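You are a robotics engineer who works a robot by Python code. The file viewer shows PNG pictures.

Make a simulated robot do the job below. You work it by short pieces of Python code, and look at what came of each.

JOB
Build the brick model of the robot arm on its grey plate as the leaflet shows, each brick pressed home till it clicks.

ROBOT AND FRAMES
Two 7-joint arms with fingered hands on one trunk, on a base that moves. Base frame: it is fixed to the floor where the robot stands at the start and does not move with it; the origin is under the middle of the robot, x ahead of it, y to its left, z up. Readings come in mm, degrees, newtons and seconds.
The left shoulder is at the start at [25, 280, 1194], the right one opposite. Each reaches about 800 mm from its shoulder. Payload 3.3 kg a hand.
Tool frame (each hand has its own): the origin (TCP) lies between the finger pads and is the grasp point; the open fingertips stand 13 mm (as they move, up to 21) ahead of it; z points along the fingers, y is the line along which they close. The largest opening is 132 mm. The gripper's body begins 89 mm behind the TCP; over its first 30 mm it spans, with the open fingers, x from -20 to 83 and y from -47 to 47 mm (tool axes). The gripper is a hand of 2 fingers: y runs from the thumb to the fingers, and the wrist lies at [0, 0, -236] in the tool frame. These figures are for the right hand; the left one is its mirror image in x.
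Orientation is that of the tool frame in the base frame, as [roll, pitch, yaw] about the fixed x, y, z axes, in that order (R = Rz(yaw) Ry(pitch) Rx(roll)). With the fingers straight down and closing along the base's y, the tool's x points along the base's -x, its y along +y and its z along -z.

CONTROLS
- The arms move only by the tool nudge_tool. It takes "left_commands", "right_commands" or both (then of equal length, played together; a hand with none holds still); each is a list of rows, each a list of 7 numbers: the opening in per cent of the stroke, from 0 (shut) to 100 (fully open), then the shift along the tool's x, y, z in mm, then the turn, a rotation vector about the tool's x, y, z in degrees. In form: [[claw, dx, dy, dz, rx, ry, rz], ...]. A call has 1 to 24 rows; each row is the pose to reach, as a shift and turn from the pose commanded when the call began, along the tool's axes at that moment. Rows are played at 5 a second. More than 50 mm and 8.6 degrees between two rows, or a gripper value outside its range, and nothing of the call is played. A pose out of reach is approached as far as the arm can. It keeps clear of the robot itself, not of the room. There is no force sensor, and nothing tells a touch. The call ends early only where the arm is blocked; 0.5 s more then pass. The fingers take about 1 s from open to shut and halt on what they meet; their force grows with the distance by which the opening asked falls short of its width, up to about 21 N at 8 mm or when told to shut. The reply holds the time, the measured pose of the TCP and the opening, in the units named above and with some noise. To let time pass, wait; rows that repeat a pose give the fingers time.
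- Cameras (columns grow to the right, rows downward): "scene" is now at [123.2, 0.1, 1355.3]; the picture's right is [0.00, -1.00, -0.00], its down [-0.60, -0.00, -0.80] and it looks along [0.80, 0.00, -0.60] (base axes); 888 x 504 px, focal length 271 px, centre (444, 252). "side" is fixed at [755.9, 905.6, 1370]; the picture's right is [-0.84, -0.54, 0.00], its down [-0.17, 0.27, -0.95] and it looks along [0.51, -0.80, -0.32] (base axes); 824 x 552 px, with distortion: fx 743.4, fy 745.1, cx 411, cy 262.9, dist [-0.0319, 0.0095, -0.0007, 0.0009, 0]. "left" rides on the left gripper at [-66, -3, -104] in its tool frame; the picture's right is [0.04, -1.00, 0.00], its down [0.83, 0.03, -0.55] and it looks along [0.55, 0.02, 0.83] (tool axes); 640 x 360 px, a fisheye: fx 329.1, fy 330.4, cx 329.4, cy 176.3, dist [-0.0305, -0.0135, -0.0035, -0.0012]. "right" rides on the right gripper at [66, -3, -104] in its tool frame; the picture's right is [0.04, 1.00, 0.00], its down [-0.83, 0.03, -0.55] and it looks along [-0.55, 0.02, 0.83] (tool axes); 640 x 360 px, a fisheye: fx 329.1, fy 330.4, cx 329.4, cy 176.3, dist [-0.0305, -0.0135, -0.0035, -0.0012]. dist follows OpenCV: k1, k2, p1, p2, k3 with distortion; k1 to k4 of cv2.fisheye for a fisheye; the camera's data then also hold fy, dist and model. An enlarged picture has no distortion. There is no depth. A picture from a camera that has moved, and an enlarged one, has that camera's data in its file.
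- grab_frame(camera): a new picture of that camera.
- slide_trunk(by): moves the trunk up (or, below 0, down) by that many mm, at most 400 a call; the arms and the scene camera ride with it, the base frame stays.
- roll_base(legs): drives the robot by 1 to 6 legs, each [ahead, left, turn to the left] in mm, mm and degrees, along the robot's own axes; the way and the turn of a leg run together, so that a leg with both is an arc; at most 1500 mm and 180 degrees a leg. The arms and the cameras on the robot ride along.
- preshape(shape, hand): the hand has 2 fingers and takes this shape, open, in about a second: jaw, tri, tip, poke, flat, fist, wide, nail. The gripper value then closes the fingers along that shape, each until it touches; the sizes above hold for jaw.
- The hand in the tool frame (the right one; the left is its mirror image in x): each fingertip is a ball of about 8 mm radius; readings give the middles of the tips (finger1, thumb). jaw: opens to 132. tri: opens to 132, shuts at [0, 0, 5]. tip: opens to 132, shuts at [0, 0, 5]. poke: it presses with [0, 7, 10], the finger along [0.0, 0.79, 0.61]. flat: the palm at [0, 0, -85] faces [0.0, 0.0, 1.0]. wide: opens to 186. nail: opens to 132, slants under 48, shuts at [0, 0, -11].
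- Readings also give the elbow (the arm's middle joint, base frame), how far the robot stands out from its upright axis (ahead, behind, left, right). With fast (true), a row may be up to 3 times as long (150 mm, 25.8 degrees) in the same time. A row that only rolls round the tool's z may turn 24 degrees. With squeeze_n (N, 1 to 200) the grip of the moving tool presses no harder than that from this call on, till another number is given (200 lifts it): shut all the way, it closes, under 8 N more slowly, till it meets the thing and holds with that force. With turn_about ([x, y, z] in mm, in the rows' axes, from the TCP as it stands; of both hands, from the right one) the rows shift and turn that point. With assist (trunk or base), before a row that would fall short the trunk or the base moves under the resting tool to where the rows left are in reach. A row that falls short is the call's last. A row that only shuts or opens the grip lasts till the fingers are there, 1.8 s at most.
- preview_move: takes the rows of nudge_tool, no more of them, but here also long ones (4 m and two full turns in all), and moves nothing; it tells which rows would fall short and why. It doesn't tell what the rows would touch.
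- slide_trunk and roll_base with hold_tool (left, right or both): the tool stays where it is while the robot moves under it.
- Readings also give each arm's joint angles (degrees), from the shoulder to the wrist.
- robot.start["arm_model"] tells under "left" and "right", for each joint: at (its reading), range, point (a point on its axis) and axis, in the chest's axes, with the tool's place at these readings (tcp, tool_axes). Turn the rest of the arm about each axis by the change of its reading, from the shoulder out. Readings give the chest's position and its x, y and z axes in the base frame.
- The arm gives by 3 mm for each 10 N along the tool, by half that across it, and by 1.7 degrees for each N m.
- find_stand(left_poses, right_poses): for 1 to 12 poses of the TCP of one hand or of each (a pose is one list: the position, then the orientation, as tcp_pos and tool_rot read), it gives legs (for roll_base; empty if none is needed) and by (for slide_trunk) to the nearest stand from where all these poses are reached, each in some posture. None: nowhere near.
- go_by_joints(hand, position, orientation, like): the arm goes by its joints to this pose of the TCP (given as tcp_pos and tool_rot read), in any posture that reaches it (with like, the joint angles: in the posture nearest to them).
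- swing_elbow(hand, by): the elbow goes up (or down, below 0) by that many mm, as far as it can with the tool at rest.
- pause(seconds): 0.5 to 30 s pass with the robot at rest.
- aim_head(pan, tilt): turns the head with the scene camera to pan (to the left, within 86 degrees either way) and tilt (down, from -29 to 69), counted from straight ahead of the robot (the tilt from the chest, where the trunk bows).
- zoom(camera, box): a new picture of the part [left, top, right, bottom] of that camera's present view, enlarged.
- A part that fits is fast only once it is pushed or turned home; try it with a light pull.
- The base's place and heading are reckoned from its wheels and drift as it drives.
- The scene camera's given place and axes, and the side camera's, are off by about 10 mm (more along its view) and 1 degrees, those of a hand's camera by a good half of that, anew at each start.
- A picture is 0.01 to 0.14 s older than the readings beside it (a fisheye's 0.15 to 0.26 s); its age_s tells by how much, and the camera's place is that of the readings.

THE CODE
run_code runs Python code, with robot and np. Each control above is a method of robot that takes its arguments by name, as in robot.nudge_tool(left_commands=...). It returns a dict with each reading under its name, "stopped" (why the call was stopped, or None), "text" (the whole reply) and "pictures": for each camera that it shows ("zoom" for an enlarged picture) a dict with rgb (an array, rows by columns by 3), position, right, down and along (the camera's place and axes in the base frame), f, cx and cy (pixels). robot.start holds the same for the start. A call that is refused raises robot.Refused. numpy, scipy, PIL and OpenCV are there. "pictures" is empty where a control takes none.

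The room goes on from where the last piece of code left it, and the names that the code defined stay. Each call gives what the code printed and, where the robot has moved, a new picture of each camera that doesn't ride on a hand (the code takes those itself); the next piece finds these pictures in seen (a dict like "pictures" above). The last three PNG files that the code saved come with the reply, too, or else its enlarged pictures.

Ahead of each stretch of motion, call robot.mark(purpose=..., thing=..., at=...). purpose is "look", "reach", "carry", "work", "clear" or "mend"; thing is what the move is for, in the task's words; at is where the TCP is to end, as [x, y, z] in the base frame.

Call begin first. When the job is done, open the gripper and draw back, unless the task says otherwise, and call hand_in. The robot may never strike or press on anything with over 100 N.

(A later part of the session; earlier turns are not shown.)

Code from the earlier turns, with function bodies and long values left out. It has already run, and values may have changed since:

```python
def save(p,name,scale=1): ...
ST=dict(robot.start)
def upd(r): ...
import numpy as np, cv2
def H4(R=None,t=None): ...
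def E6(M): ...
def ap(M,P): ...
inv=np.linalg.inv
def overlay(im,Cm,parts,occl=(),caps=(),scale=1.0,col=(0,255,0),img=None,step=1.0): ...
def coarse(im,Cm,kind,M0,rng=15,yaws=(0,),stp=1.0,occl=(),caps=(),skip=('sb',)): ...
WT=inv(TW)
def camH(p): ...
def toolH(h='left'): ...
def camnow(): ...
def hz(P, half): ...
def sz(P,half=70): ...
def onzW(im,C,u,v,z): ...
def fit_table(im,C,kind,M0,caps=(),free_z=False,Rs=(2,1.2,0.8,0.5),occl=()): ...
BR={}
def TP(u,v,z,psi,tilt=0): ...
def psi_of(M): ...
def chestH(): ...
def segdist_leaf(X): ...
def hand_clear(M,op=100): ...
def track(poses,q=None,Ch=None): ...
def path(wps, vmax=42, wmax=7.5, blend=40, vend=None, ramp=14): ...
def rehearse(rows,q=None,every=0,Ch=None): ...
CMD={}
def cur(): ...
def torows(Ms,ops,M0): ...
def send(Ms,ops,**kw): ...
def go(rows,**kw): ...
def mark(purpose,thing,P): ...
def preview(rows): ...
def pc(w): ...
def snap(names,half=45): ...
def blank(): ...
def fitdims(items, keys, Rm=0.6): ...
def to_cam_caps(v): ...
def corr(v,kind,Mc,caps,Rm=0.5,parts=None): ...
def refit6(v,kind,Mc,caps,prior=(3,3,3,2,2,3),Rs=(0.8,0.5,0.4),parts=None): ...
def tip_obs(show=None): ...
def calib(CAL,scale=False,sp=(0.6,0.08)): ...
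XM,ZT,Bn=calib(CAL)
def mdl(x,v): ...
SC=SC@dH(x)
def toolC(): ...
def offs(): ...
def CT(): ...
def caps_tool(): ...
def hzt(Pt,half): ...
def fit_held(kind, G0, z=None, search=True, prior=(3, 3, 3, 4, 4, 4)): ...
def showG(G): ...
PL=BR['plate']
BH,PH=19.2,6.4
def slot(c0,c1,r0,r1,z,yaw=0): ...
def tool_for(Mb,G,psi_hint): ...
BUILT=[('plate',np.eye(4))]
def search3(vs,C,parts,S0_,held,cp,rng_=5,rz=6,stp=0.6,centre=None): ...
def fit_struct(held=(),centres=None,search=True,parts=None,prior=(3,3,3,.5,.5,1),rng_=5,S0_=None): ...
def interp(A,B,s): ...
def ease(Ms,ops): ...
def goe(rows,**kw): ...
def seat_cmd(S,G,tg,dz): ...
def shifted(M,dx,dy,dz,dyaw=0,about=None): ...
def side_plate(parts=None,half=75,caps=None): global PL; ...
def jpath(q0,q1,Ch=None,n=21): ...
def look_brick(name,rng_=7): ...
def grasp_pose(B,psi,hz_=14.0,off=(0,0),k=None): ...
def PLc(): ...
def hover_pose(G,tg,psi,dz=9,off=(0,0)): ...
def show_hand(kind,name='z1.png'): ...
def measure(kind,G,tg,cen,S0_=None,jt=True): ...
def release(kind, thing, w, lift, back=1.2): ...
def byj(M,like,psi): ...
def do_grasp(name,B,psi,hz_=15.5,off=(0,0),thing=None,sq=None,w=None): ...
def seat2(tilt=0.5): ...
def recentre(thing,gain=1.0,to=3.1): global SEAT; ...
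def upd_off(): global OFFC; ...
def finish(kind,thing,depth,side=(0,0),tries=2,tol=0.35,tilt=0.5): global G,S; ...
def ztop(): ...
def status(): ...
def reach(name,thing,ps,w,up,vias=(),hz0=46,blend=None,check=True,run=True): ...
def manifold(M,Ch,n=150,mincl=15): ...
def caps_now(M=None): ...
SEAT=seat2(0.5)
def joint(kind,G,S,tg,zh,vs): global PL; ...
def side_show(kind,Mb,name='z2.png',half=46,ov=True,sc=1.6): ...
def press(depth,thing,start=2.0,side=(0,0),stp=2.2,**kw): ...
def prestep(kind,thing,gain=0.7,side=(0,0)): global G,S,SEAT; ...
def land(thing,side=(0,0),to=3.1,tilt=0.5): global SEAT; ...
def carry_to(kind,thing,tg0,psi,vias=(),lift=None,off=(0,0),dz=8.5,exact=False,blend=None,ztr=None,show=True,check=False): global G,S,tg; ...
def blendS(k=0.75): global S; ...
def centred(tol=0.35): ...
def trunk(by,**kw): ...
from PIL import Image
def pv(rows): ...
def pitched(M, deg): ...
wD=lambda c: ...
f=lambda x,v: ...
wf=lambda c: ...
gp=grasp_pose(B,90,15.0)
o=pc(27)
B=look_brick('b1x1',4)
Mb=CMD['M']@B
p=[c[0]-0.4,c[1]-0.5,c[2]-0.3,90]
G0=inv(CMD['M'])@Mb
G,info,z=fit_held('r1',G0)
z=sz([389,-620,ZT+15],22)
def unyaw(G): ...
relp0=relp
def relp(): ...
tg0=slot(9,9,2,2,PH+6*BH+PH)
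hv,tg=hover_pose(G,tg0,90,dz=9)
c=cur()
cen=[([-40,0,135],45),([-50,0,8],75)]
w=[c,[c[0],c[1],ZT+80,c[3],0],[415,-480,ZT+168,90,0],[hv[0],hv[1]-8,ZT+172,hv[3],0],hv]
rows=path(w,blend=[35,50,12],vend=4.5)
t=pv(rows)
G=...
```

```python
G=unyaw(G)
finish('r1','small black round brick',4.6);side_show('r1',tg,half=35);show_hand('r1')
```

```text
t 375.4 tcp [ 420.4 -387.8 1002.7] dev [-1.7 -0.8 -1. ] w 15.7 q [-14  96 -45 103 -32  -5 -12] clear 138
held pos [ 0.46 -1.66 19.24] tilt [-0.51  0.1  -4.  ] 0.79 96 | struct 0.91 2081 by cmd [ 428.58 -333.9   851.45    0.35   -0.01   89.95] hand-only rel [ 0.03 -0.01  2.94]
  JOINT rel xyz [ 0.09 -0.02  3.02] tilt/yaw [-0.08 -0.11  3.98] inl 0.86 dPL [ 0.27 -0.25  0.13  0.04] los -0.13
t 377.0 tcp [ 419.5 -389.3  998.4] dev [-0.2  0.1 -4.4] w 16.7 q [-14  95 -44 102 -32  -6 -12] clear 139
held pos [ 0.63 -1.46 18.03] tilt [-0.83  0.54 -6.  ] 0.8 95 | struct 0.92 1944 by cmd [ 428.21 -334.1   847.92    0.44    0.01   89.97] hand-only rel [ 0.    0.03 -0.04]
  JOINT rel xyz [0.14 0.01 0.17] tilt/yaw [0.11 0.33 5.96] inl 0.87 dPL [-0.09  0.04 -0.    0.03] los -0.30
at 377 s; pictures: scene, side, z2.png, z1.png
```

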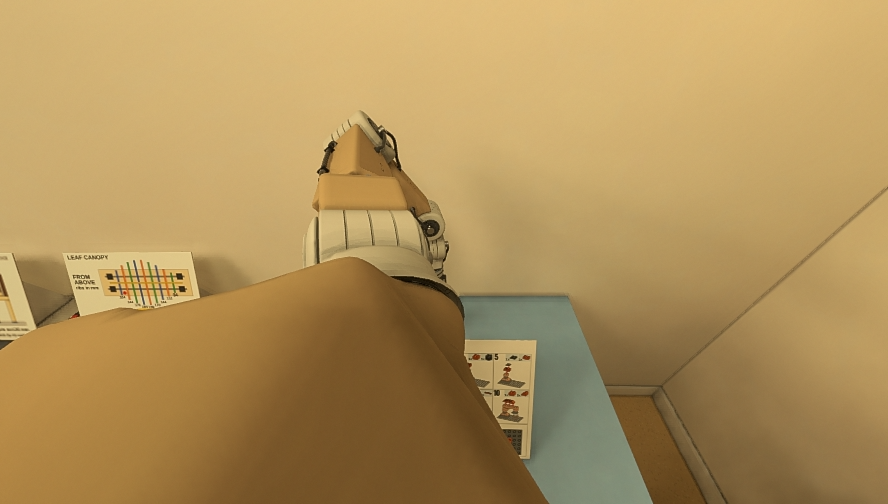

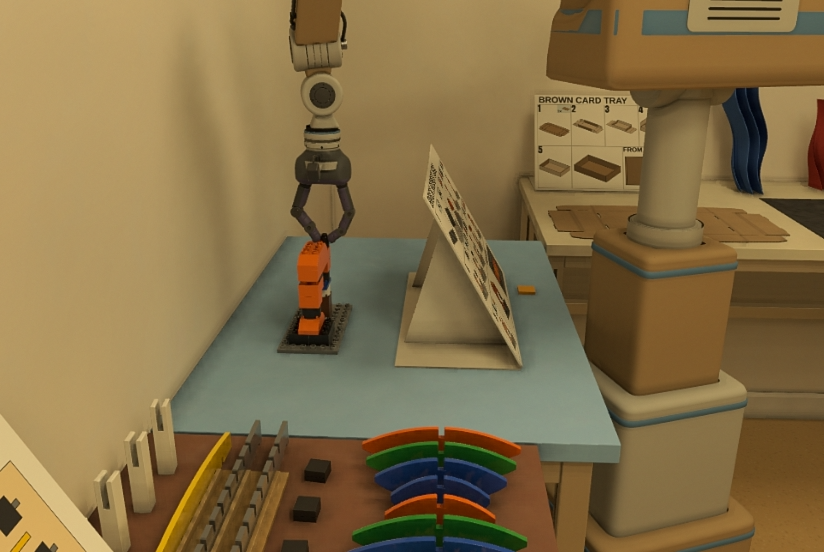

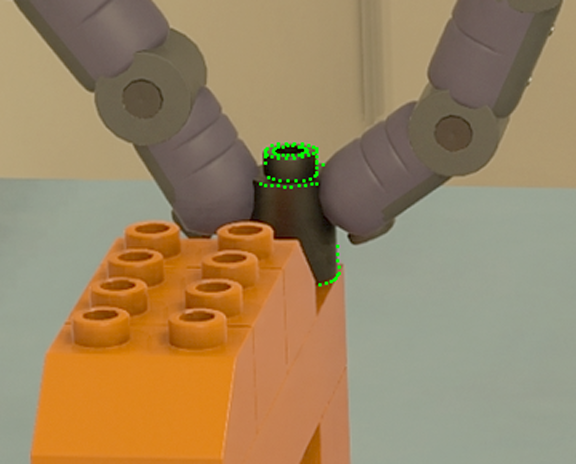

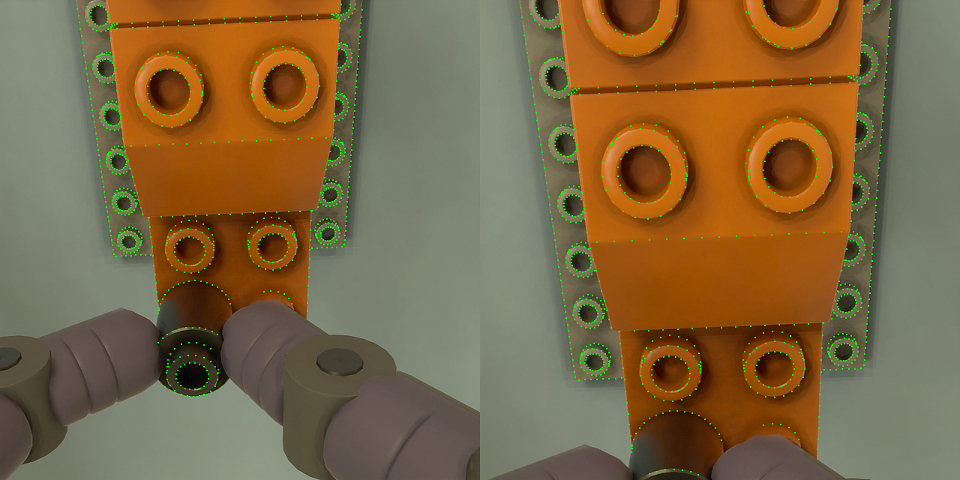

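```python
relp=relp0
ps=179.4;b=BR['tile'][:3,3]+np.array([-1,1,0]);Ch=chestH()
for (u,v,zz,p_) in ((120,-715,80,160),(58,-640,55,178),(59,-529,30,ps),(59,-529,-3,ps)):
    Q,E,cl=manifold(TP(u,v,ZT+zz,p_),Ch,n=400,mincl=-100)
    ang=np.degrees(np.arctan2(E[:,2]-1290,E[:,0]-80));ix=np.argsort(Q[:,0]);print('pose',u,v,zz,len(Q),'hand',round(hand_clear(TP(u,v,ZT+zz,p_),pc(46))))
    last=-999
    for i in ix:
        if Q[i,0]-last>7: print('    ',np.round(Q[i]),np.round(E[i]),round(cl[i]));last=Q[i,0]
M0=shifted(SEAT,0,0,-1.2);c=[*M0[:3,3],90,pc(34)];o=pc(42)
wf=lambda c:[c,[415,-690,ZT+120,120,o],[60,-720,ZT+75,170,o],[b[0],b[1]-30,ZT+50,ps,o],[b[0],b[1],ZT+30,ps,o]]
rows=path([c,[c[0],c[1],ZT+180,90,c[4]]]+wf(c)[1:],blend=[12,100,80,20],vend=10);q=rehearse(rows,every=2);r2=path([rows[-1],[b[0],b[1],ZT-3,ps,o]]);rehearse(r2,q);print(pv(np.vstack([rows,r2])))
blank()
```

```text
pose 120 -715 80 182 hand 56
     [ 11.  -3. -18.  80.   3. -91. -24.] [ 109. -446. 1194.] 89
     [ 18. -15. -18.  66.  72. -82. -90.] [  66. -494. 1217.] 122
     [ 25.   4. -19.  64. -75. -78.  51.] [ 165. -497. 1221.] 49
     [ 34.  10. -41.  62. -79. -61.  70.] [ 199. -520. 1246.] 63
     [ 42.  14. -60.  63. -76. -46.  81.] [ 220. -539. 1271.] 81
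     [ 50.  16. -77.  66. -72. -35.  90.] [ 232. -555. 1294.] 97
     [ 57.  16. -92.  68. -66. -25.  98.] [ 237. -571. 1317.] 113
     [  64.   14. -107.   70.  -60.  -16.  106.] [ 236. -588. 1341.] 122
     [  73.   10. -127.   74.  -48.   -6.  118.] [ 224. -611. 1375.] 122
     [  80.    3. -145.   77.  -34.    1.  130.] [ 199. -630. 1403.] 122
pose 58 -640 55 183 hand 43
     [ -2.   1. -30.  91.   3. -88.   5.] [ 103. -376. 1182.] 96
     [  5.   3. -22.  84. -61. -85.  61.] [ 126. -412. 1187.] 72
     [ 13.   6. -31.  79. -77. -78.  84.] [ 152. -441. 1196.] 61
     [ 22.  11. -48.  78. -80. -66. 101.] [ 184. -469. 1213.] 51
     [ 30.  15. -62.  79. -77. -56. 110.] [ 205. -491. 1231.] 56
     [ 37.  16. -75.  80. -74. -48. 118.] [ 218. -512. 1250.] 69
     [ 44.  16. -87.  81. -69. -41. 124.] [ 225. -533. 1269.] 86
     [  51.   15. -100.   83.  -64.  -34.  131.] [ 227. -555. 1290.] 100
     [  58.   12. -112.   84.  -58.  -28.  138.] [ 223. -577. 1314.] 116
     [  66.    8. -126.   86.  -50.  -21.  146.] [ 211. -600. 1340.] 133
     [  74.   -0. -143.   88.  -37.  -15.  157.] [ 181. -626. 1372.] 133
pose 59 -529 30 189 hand 26
     [-23. -21. -13.  97.  65. -63. -78.] [ -24. -327. 1215.] 118
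     [-15.  16. -32. 102. -26. -79.  41.] [ 150. -292. 1194.] 62
     [ -8.  19. -36.  99. -51. -76.  69.] [ 177. -321. 1193.] 41
     [ -0.  23. -45.  97. -61. -72.  87.] [ 201. -349. 1198.] 29
     [  8.  25. -56.  97. -64. -67.  99.] [ 221. -376. 1206.] 26
     [ 17.  27. -70.  97. -64. -61. 111.] [ 240. -409. 1219.] 35
     [ 25.  28. -82.  97. -63. -57. 119.] [ 251. -437. 1231.] 42
     [ 33.  27. -93.  98. -60. -53. 126.] [ 256. -463. 1244.] 50
     [  40.   25. -104.   98.  -56.  -49.  133.] [ 257. -491. 1260.] 61
     [  48.   22. -116.   99.  -52.  -44.  141.] [ 252. -522. 1278.] 74
     [  56.   16. -130.  100.  -45.  -40.  149.] [ 237. -557. 1299.] 92
     [  63.    7. -143.  101.  -37.  -35.  159.] [ 209. -590. 1322.] 112
pose 59 -529 -3 195 hand 25
     [-23. -15. -15.  90.  46. -63. -54.] [   3. -312. 1205.] 102
     [-15.  14. -35.  93.  -7. -73.  23.] [ 138. -293. 1192.] 71
     [ -8.  19. -41.  92. -28. -71.  50.] [ 174. -317. 1193.] 43
     [ -1.  23. -50.  91. -39. -68.  68.] [ 199. -342. 1198.] 30
     [  6.  25. -59.  90. -45. -64.  82.] [ 217. -368. 1204.] 26
     [ 14.  27. -71.  90. -48. -60.  95.] [ 233. -398. 1213.] 27
     [ 22.  27. -82.  89. -49. -55. 105.] [ 243. -426. 1224.] 31
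     [ 29.  26. -93.  89. -48. -51. 114.] [ 248. -453. 1235.] 38
     [  39.   23. -108.   90.  -46.  -46.  125.] [ 247. -490. 1252.] 49
     [  46.   19. -121.   90.  -42.  -41.  135.] [ 239. -523. 1269.] 63
     [  54.   12. -135.   91.  -37.  -36.  146.] [ 219. -557. 1288.] 83
rows 23 ikerr 0.0 armclear 31 handclear 23 q [ -2.  22. -43.  98. -59. -73.  83.] elbow [ 196. -342. 1196.]
    [ 420. -390. 1011.   90.] [-13.  97. -44. 103. -33.  -4. -11.] 0 137
    [ 419. -440. 1023.   95.] [ -9.  88. -29. 101. -54.  -8.  -6.] 0 133
    [ 418. -520. 1007.  103.] [ 15.  65. -24.  85. -80. -23.  -6.] 0 118
    [ 416. -600.  991.  111.] [ 34.  50. -32.  63. -82. -32.  -6.] 0 112
    [ 387. -671.  974.  122.] [ 44.  37. -36.  45. -77. -39.  -2.] 0 120
    [ 313. -699.  960.  134.] [ 41.  29. -34.  52. -79. -47.  21.] 0 78
    [ 232. -705.  950.  146.] [ 36.  22. -32.  61. -83. -55.  44.] 0 64
    [ 152. -712.  940.  157.] [ 33.  13. -34.  63. -82. -63.  63.] 0 54
    [  77. -695.  926.  169.] [ 26.   5. -34.  67. -80. -71.  79.] 0 70
    [  59. -619.  912.  176.] [  8.   5. -25.  84. -83. -82.  83.] 0 67
    [  59. -553.  898.  179.] [ -2.  14. -32.  96. -73. -79.  85.] 0 46
    [  59. -528.  883.  179.] [ -2.  22. -43.  98. -59. -73.  83.] 0 31
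rows 3 ikerr 0.0 armclear 26 handclear 23 q [  3.  25. -55.  90. -43. -66.  77.] elbow [ 211. -358. 1201.]
every row is in reach
at 377 s; pictures: scene, side
```

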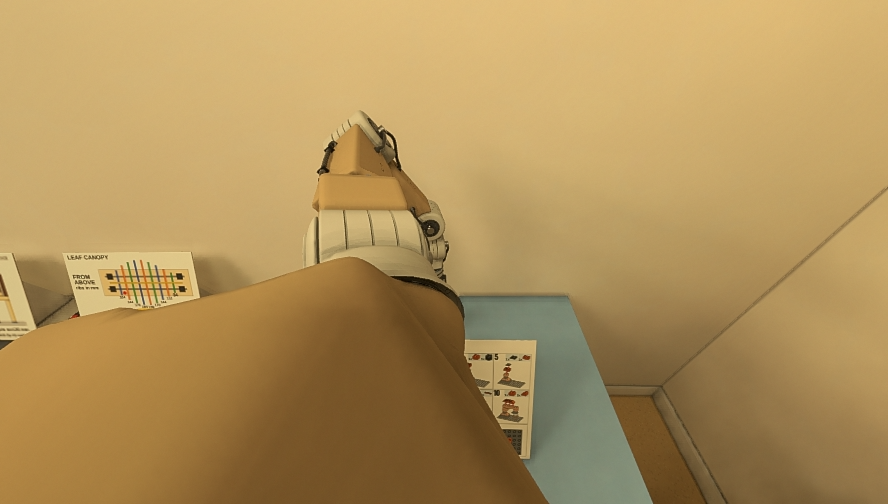

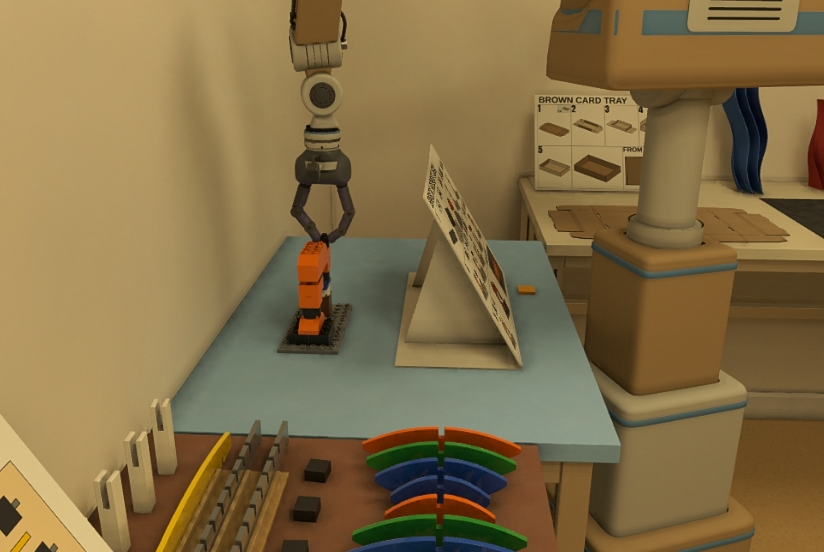

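```python
release('r1','small black round brick',34,38)
c=cur()
go(path([c,[c[0],c[1]-4,ZT+186,90,pc(50)]],ramp=16,vend=16),squeeze_n=200)
mark('reach','yellow tile',[b[0],b[1],ZT-3])
upd(robot.preshape(shape='nail',hand='left'));CMD['op']=100;status();print(ST['left_fingertips'])
c=cur();o=pc(42)
rows=path([c,[415,-705,ZT+125,120,pc(60)],[58,-725,ZT+78,172,o],[b[0]-2,b[1]-30,ZT+50,ps,o],[b[0],b[1],ZT+30,ps,o]],blend=[100,80,20],vend=10,vmax=46,ramp=16);q=rehearse(rows)
Ms,ops=ease([TP(*r[:4],r[5]) for r in rows],[r[4] for r in rows]);print(len(Ms))
t=pv(rows);print(t)
if t.startswith('every'):
    send(Ms,ops);status();print(np.round(ap(WT,ST['left_elbow'])),ST['left_fingertips']);B=look_brick('tile')
    rehearse(path([cur(),[b[0],b[1],ZT-3,ps,o]]))
```

```text
t 380.6 tcp [ 419.3 -393.5 1039.1] dev [ 0.   0.3 -0.2] w 125.8 q [-12 104 -47 109 -30  -2  -8] clear 139
[[0.3, 73.3, 4.5], [-0.4, -74.4, 4.5]]
rows 21 ikerr 0.0 armclear 29 handclear 26 q [ -2.  22. -43.  98. -59. -74.  83.] elbow [ 196. -342. 1195.]
24
every row is in reach
t 385.9 tcp [  58.1 -528.6  882.2] dev [-0.6  0.2  0.7] w 40.8 q [ 19  28 -73  98 -62 -61 113] clear 37
[ 245. -412. 1224.] [[0.2, 29.5, -10.9], [0.7, -29.4, -12.3]]
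tile inl 1.0 153 by cmd [  57.9  -529.18  852.31   -0.24   -0.3    -0.6 ] stored [  59.72 -529.42  852.9    -0.63]
rows 3 ikerr 0.0 armclear 31 handclear 23 q [ 19.  27. -79.  89. -48. -57. 102.] elbow [ 241. -418. 1222.]
at 386 s; pictures: scene, side, z1.png
```

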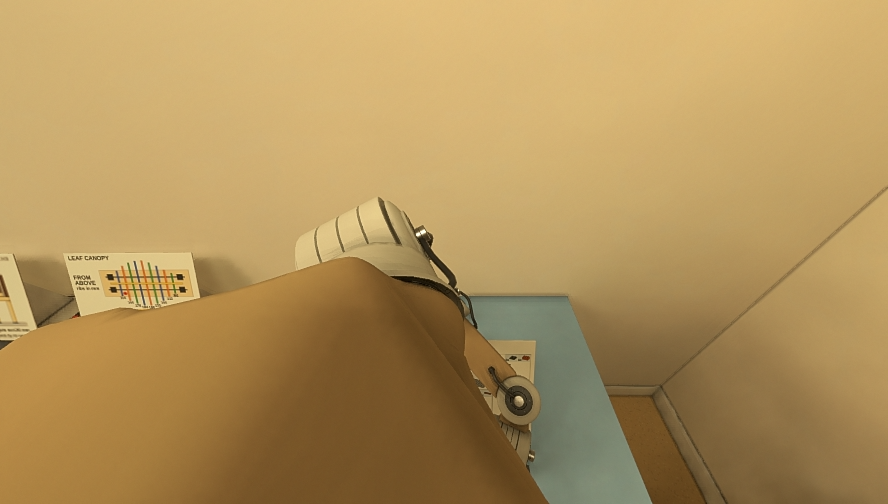

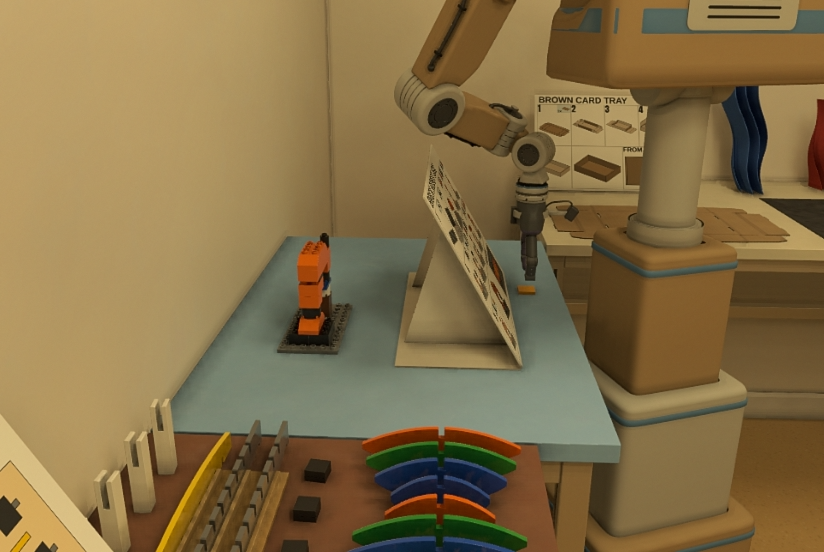

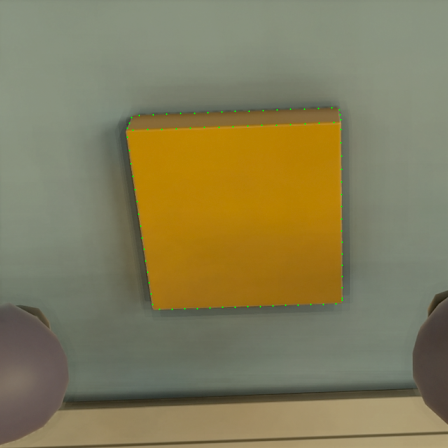

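```python
a=robot.grab_frame(camera='left')['pictures']['left']['rgb']
Image.fromarray(np.rot90(a,2)).resize((1280,720),Image.LANCZOS).save('z2.png')
G=do_grasp('tile',B,ps,hz_=-7.8,thing='yellow tile',sq=5);print(ST['left_fingertips'],np.round(ap(WT,ST['left_elbow'])))
z=sz([59,-529,ZT+8],35);save(z['rgb'],'z3.png')
```

```text
t 388.5 tcp [  58.2 -528.6  850.8] dev [ 0.3 -0.6 -1.3] w 26.6 q [ 19  28 -79  90 -48 -57 102] clear 31
held pos [-0.31 -2.94 -2.54] tilt [-0.67  0.6   0.17] 1.0 114
[[0.5, 19.4, -11.8], [-0.2, -22.5, -11.9]] [ 241. -415. 1220.]
at 388 s; pictures: scene, side, z2.png, z1.png, z3.png
```

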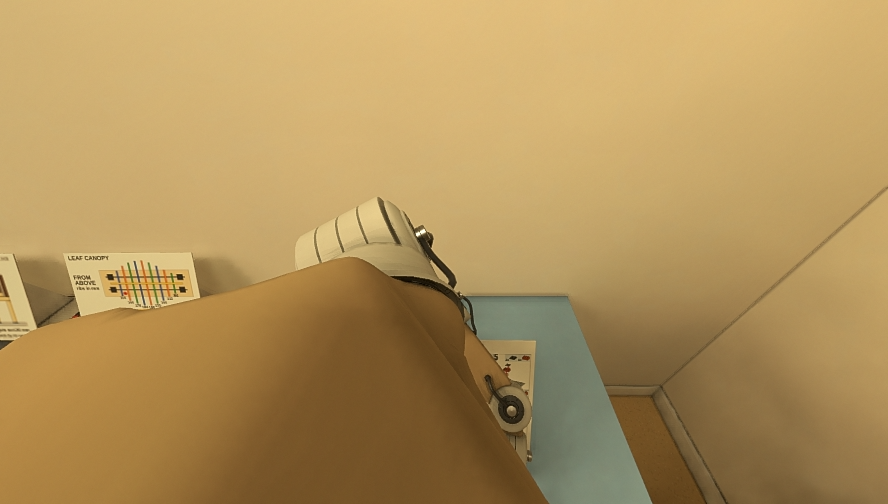

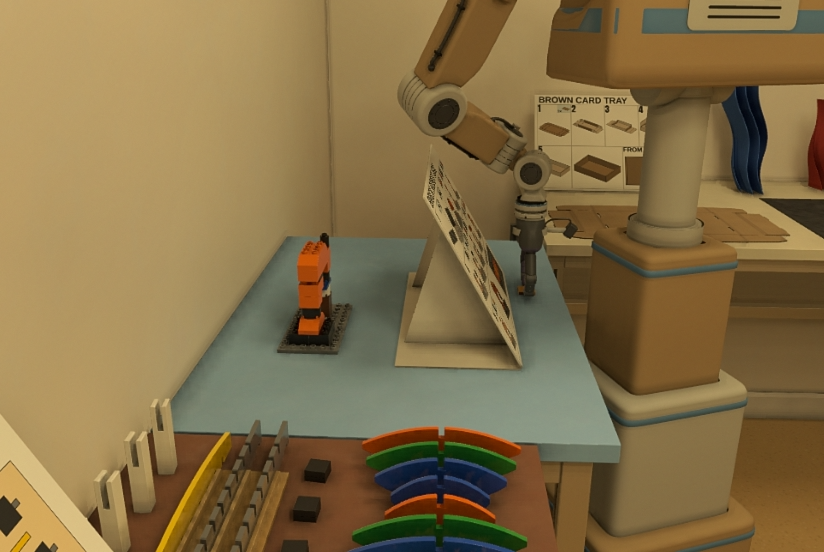

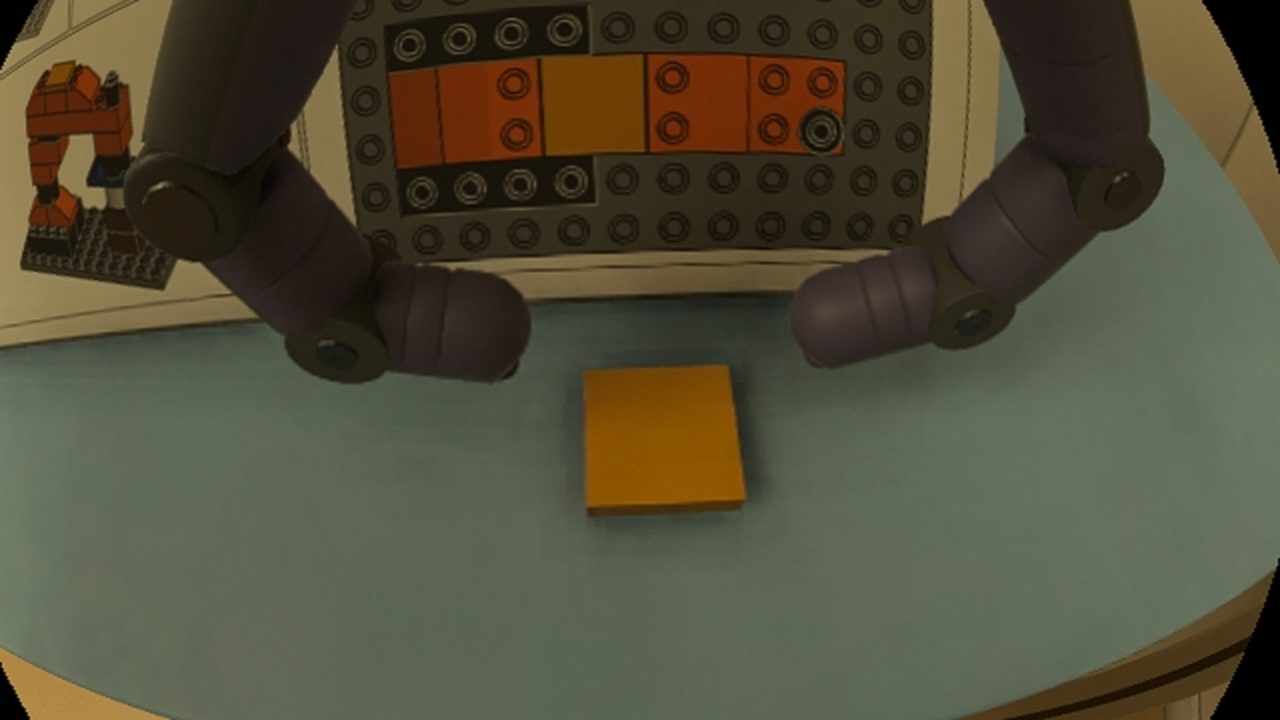

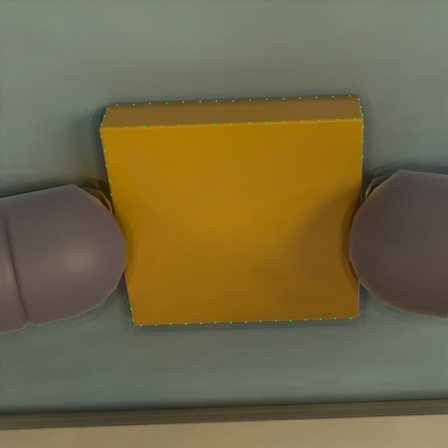

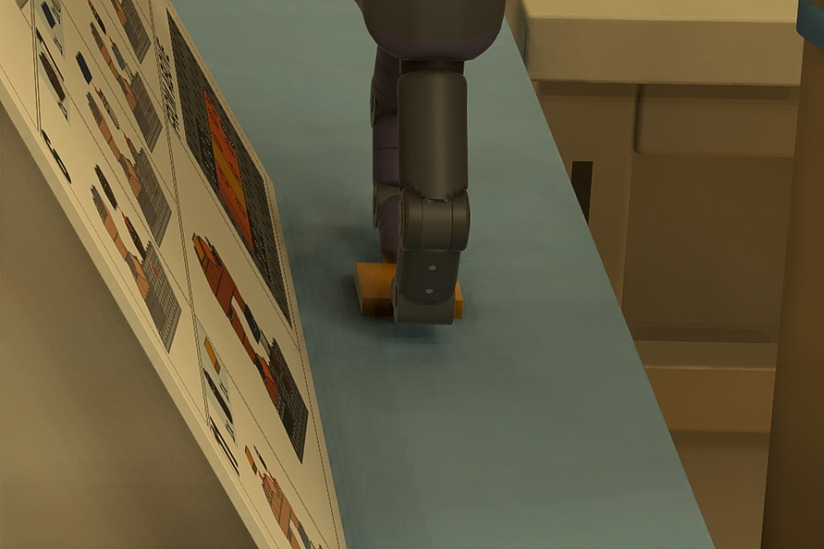

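```python
tg0=slot(4,5,2,3,PH+7*BH+PH)
side_plate(caps=())
hv,tg=hover_pose(G,tg0,90,dz=9);print(hv)
c=cur();mark('carry','yellow tile',hv)
go(np.array([[c[0],c[1],c[2]+d,c[3],0,0] for d in(5,12,20)]));status();print(ST['left_fingertips']);camnow()
G,info,z=fit_held('tile',G);print('held',showG(G),info['inl'],info['n'])
save(cv2.resize(overlay(z,CT(),[('tile',G)],caps=caps_tool(),step=2),(448,448),interpolation=cv2.INTER_AREA),'z1.png')
z=sz([59,-529,ZT+20],35);save(z['rgb'],'z3.png')
```

```text
plate moved [-0.21  0.62  0.01] inl 0.83 now [ 429.69 -332.12  852.9     0.      0.     90.06]
[np.float64(426.5321133597652), np.float64(-318.13286937685064), np.float64(1005.0577271064253), np.float64(90.21722276286346), 0]
t 389.4 tcp [  57.6 -528.4  869.3] dev [-0.3 -0.8  0.2] w 24.8 q [ 18  28 -75  95 -56 -60 107] clear 34
[[0.4, 19.6, -11.2], [-0.4, -23.1, -11.3]]
held pos [-0.07 -2.14 -0.36] tilt [-1.59  1.31 -0.36] 0.96 115
at 389 s; pictures: scene, side, z1.png, z3.png
```

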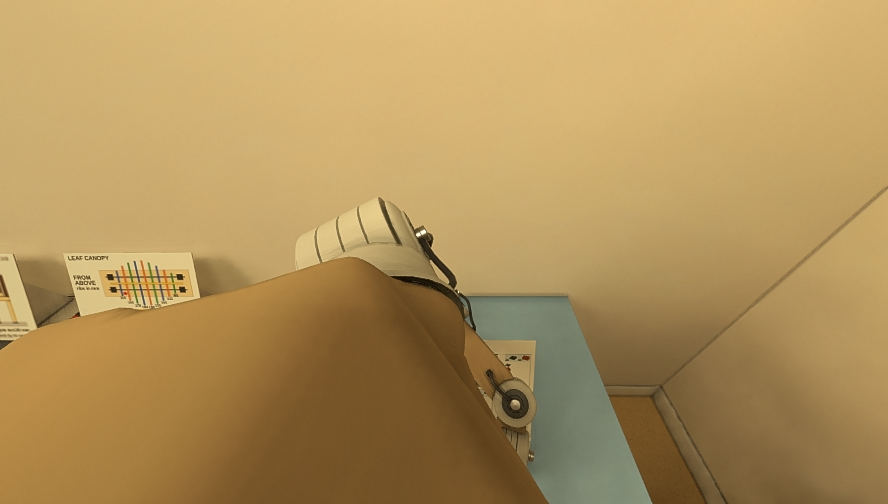

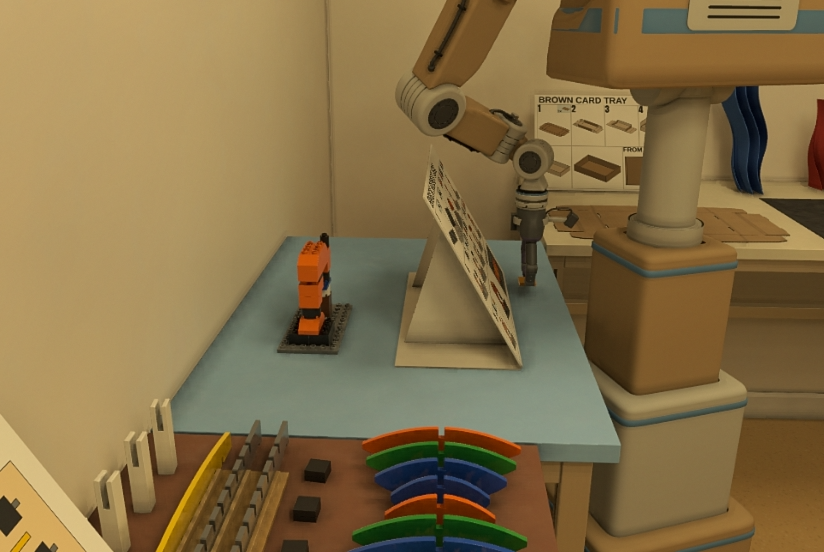

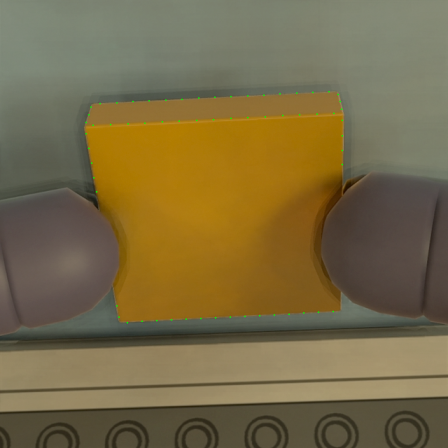

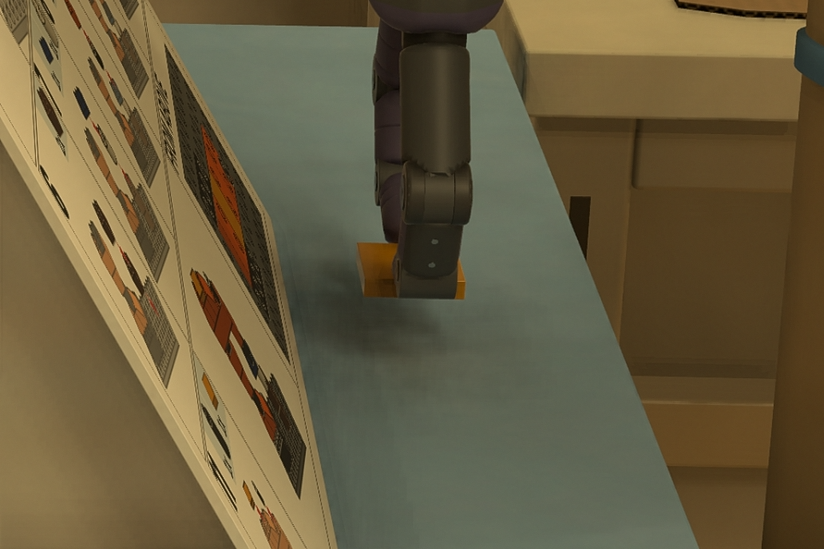

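```python
hv,tg=hover_pose(G,tg0,90,dz=9.5);c=cur();cen=[([14,0,150],48),([10,0,8],75)]
w=[c,[c[0]-1,c[1]-25,ZT+45,c[3],0],[58,-725,ZT+70,172,0],[415,-715,ZT+120,120,0],[432,-470,ZT+178,95,0],[hv[0],hv[1]-6,ZT+178,hv[3],0],hv]
rows=path(w,blend=[16,80,100,50,12],vend=4.5,ramp=11);rehearse(rows);t=pv(rows);print(t,len(rows));print(np.round(rows[:,:4]-[0,0,ZT,0]))
if t.startswith('every'):
    k=8;go(rows[:k]);status();camnow();G1,info,z=fit_held('tile',G);print('held',showG(G1),info['inl'],info['n'])
    if info['inl']>0.8 and abs(G1[2,3]-G[2,3])<0.8:
        G=G1;hv,tg=hover_pose(G,tg0,90,dz=9.5)
        rows=path([cur(),[415,-715,ZT+120,120,0],[432,-470,ZT+178,95,0],[hv[0],hv[1]-6,ZT+178,hv[3],0],hv],blend=[100,50,12],vend=4.5,ramp=16);t=pv(rows);print(t)
        if t.startswith('every'):
            goe(rows);status();G,S=measure('tile',G,tg,cen);show_hand('tile');side_show('tile',tg,half=40)
```

```text
rows 28 ikerr 0.0 armclear 37 handclear 25 q [ 28. 100. -95. 101. -23.  -1. -21.] elbow [ 376. -253. 1497.]
every row is in reach 28
[[  58. -536.   25.  179.]
 [  57. -552.   40.  179.]
 [  57. -582.   49.  178.]
 [  57. -623.   55.  176.]
 [  59. -664.   61.  174.]
 [  75. -701.   69.  171.]
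 [ 109. -720.   77.  165.]
 [ 150. -722.   83.  159.]
 [ 191. -721.   89.  153.]
 [ 232. -720.   94.  147.]
 [ 273. -719.  100.  141.]
 [ 314. -718.  106.  135.]
 [ 354. -712.  113.  128.]
 [ 389. -693.  121.  122.]
 [ 412. -661.  132.  115.]
 [ 421. -622.  142.  111.]
 [ 424. -582.  151.  106.]
 [ 427. -542.  161.  102.]
 [ 430. -502.  170.   98.]
 [ 431. -463.  176.   95.]
 [ 431. -427.  178.   93.]
 [ 430. -396.  178.   92.]
 [ 429. -370.  178.   91.]
 [ 428. -348.  178.   91.]
 [ 428. -330.  177.   90.]
 [ 427. -321.  168.   90.]
 [ 427. -319.  159.   90.]
 [ 427. -318.  155.   90.]]
t 391.5 tcp [ 151.9 -722.3  936.2] dev [ 1.8 -0.9 -0.4] w 24.5 q [ 45  18 -64  64 -75 -40  79] clear 83
held pos [-0.51 -2.16  0.26] tilt [-0.97 -4.49 -0.51] 1.0 111
every row is in reach
t 397.2 tcp [ 427.6 -318.6 1008.3] dev [ 0.3 -0.3  0.1] w 23.1 q [ 30 101 -96 102 -24  -1 -21] clear 134
held pos [-0.29 -2.02  1.03] tilt [ 1.39 -3.29 -0.89] 0.95 110 | struct 0.9 2597 by cmd [ 428.27 -334.2   852.16    0.24    0.18   89.94] hand-only rel [-0.31 -0.39  8.01]
  JOINT rel xyz [ 0.05 -0.43  8.55] tilt/yaw [-1.73 -3.65  0.57] inl 0.87 dPL [ 0.25 -0.86 -0.    0.05] los -0.44
at 397 s; pictures: scene, side, z1.png, z2.png
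```

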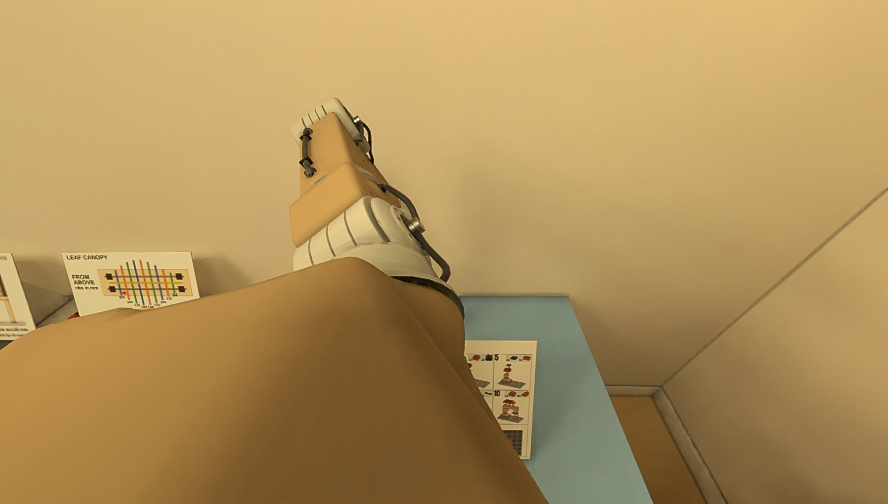

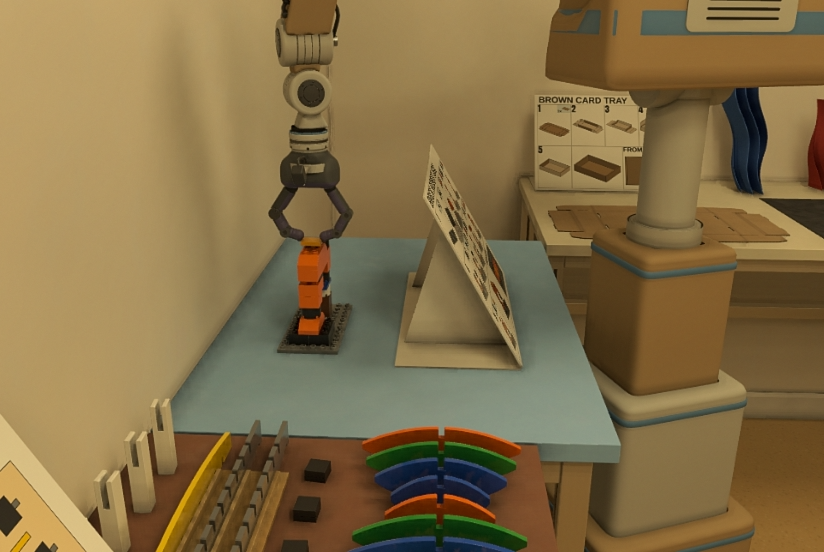

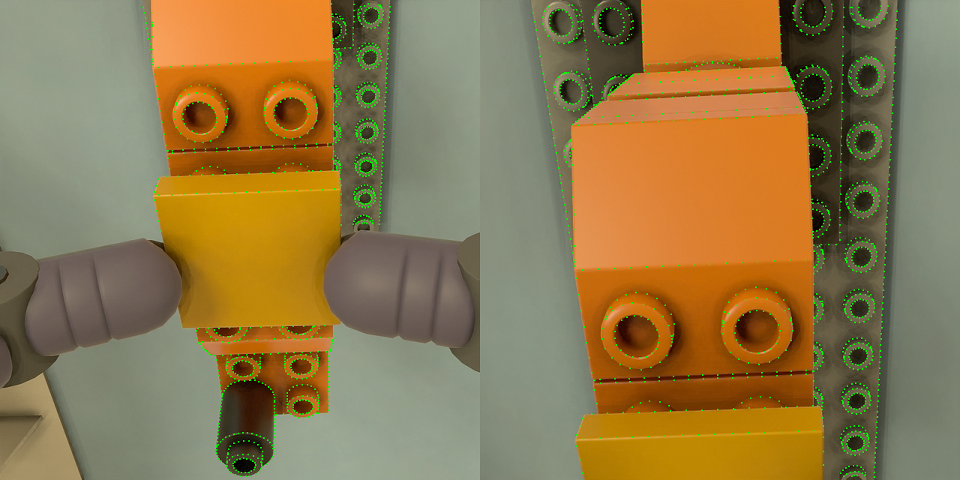

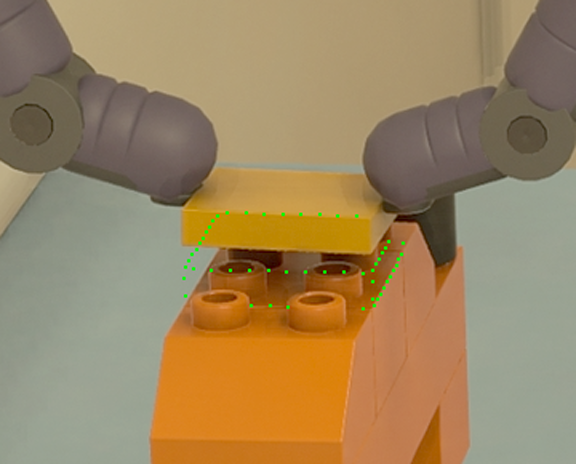

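```python
piv=H4(None,[0,0,4.5])
def relp():
    e,w=relp0();d=inv(S)@G@piv;t_=tg@piv;return d[:3,3]-t_[:3,3],w
print(relp())
land('yellow tile',tilt=0.0,to=2.9);G,S=measure('tile',G,tg,cen);print(relp(),centred());show_hand('tile');side_show('tile',tg,half=32)
```

```text
(array([-0.23, -0.29,  8.54]), array([-1.73, -3.65,  0.57]))
t 398.6 tcp [ 427.4 -318.5 1003.4] dev [ 0.4 -0.5 -0.7] w 23.2 q [ 30 100 -97 101 -23  -1 -22] clear 134
held pos [-0.23 -2.09  0.77] tilt [ 1.25 -2.17 -1.02] 0.99 111 | struct 0.9 2522 by cmd [ 428.57 -334.27  850.99    0.18    0.21   89.87] hand-only rel [-0.17 -0.    3.81]
  JOINT rel xyz [-0.21  0.    3.74] tilt/yaw [-1.36 -2.36  0.12] inl 0.87 dPL [-0.29  0.23  0.01 -0.02] los 0.05
(array([-0.4 ,  0.11,  3.74]), array([-1.36, -2.36,  0.12])) True
at 399 s; pictures: scene, side, z1.png, z2.png
```

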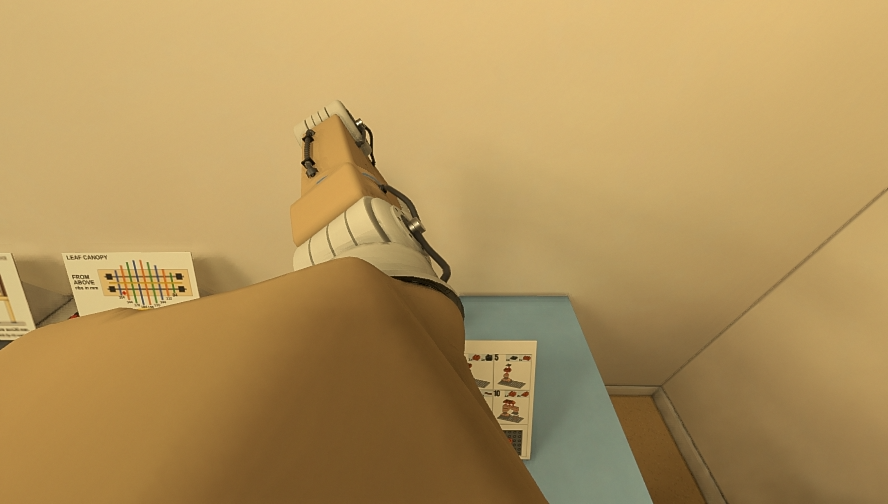

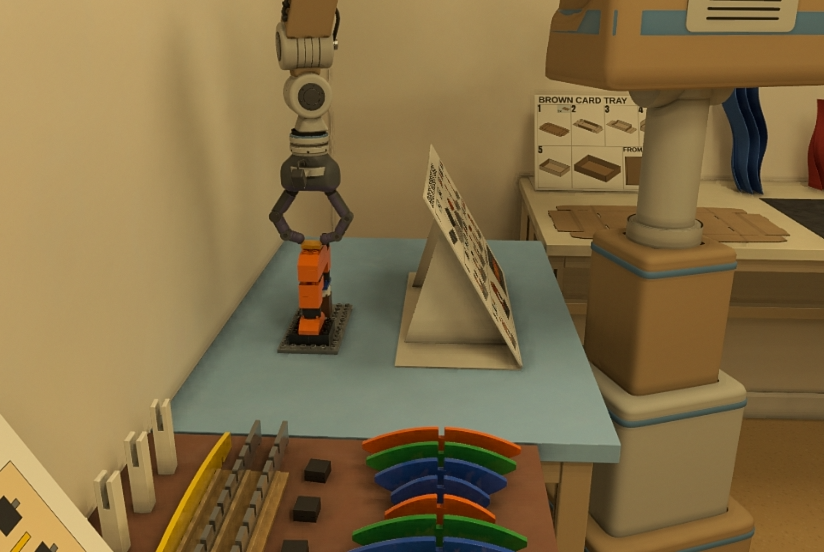

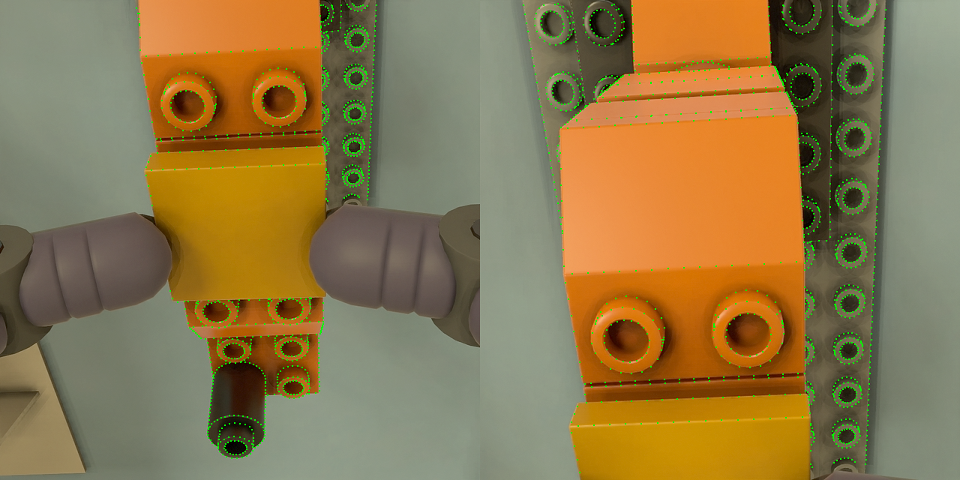

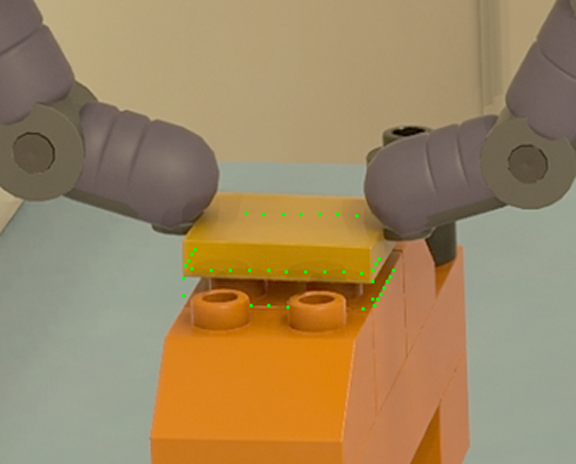

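```python
SEAT=shifted(SEAT,0.25,0,0)
press(7.5,'yellow tile',squeeze_n=14);print(ST['left_fingertips']);G,S=measure('tile',G,tg,cen);print(relp());show_hand('tile');side_show('tile',tg,half=32)
```

```text
t 400.6 tcp [ 427.3 -317.5  997. ] dev [-0.3 -0.3 -4.7] w 2.4 q [ 29  99 -97 100 -22  -1 -22] clear 136
[[-0.2, 5.0, -12.4], [0.0, -7.1, -16.0]]
held pos [ 1.21 -4.62  1.1 ] tilt [ 1.23 -1.24  3.84] 0.34 85 | struct 0.2 2641 by cmd [ 431.99 -334.4   847.59    0.55    0.2    89.56] hand-only rel [-1.23  1.93 -3.53]
  JOINT rel xyz [-1.32  2.25 -3.52] tilt/yaw [-1.3  -1.57 -3.69] inl 0.2 dPL [-0.    0.13  0.14  0.02] los 0.03
(array([-1.44,  2.35, -3.53]), array([-1.3 , -1.57, -3.69]))
at 401 s; pictures: scene, side, z1.png, z2.png
```

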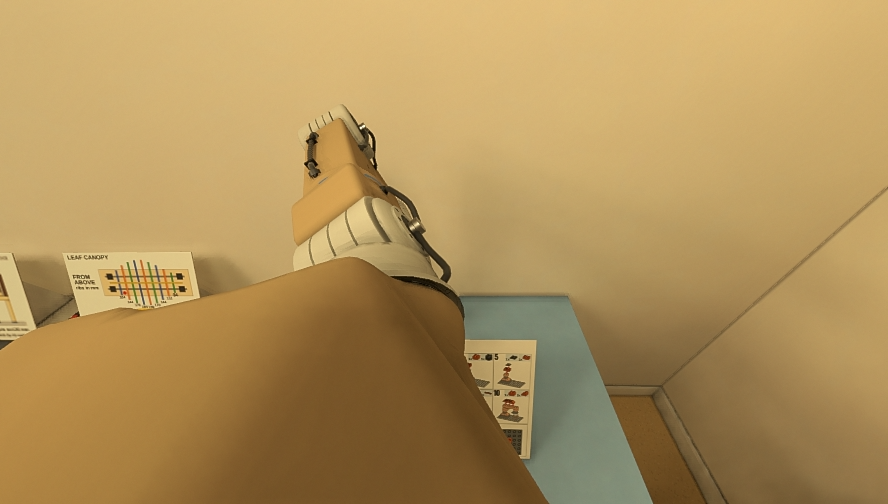

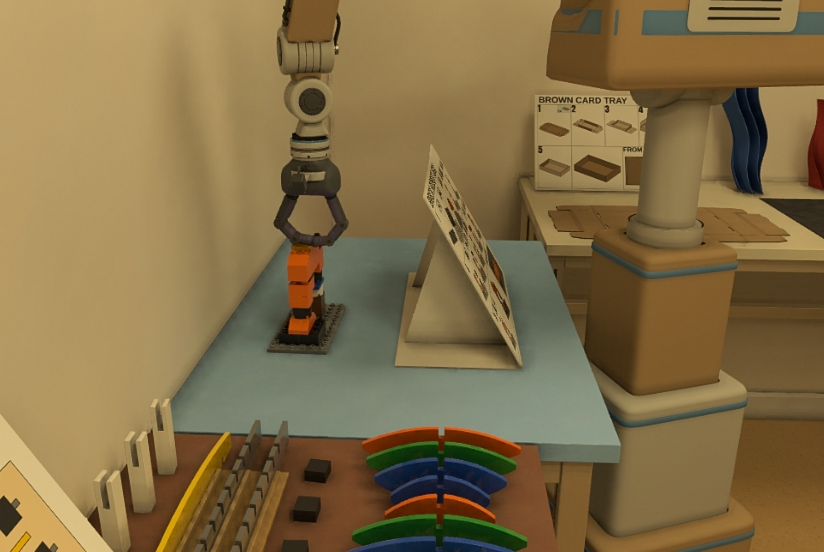

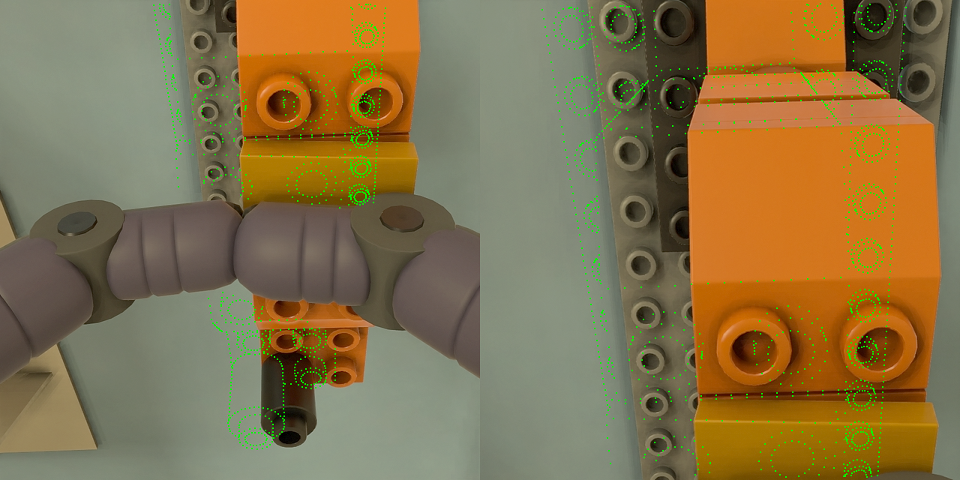

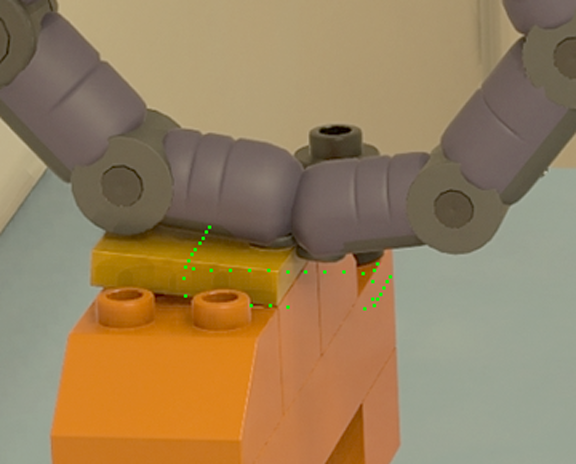

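```python
relp=relp0
PLold=PL.copy()
PL=H4(None,[15,0,0])@PL
z=side_plate(caps=())
z=side_plate(caps=())
save(overlay(z,SC,[(k,PL@m) for k,m in BUILT],step=2),'z1.png')
z2=sz(ap(PL,[16,0,150]),30);save(z2['rgb'],'z2.png')
z3=sz(ap(PL,[0,0,80]),100);save(overlay(z3,SC,[(k,PL@m) for k,m in BUILT],step=3),'z3.png')
print(E6(PL)-E6(PLold))
```

```text
plate moved [-0.79  0.62 -1.57] inl 0.69 now [ 443.85 -331.99  852.9     0.      0.     88.63]
plate moved [-0.25 -0.06 -0.21] inl 0.8 now [ 443.61 -332.05  852.9     0.      0.     88.42]
[13.96  0.56  0.    0.    0.   -1.78]
at 401 s; pictures: z1.png, z2.png, z3.png
```

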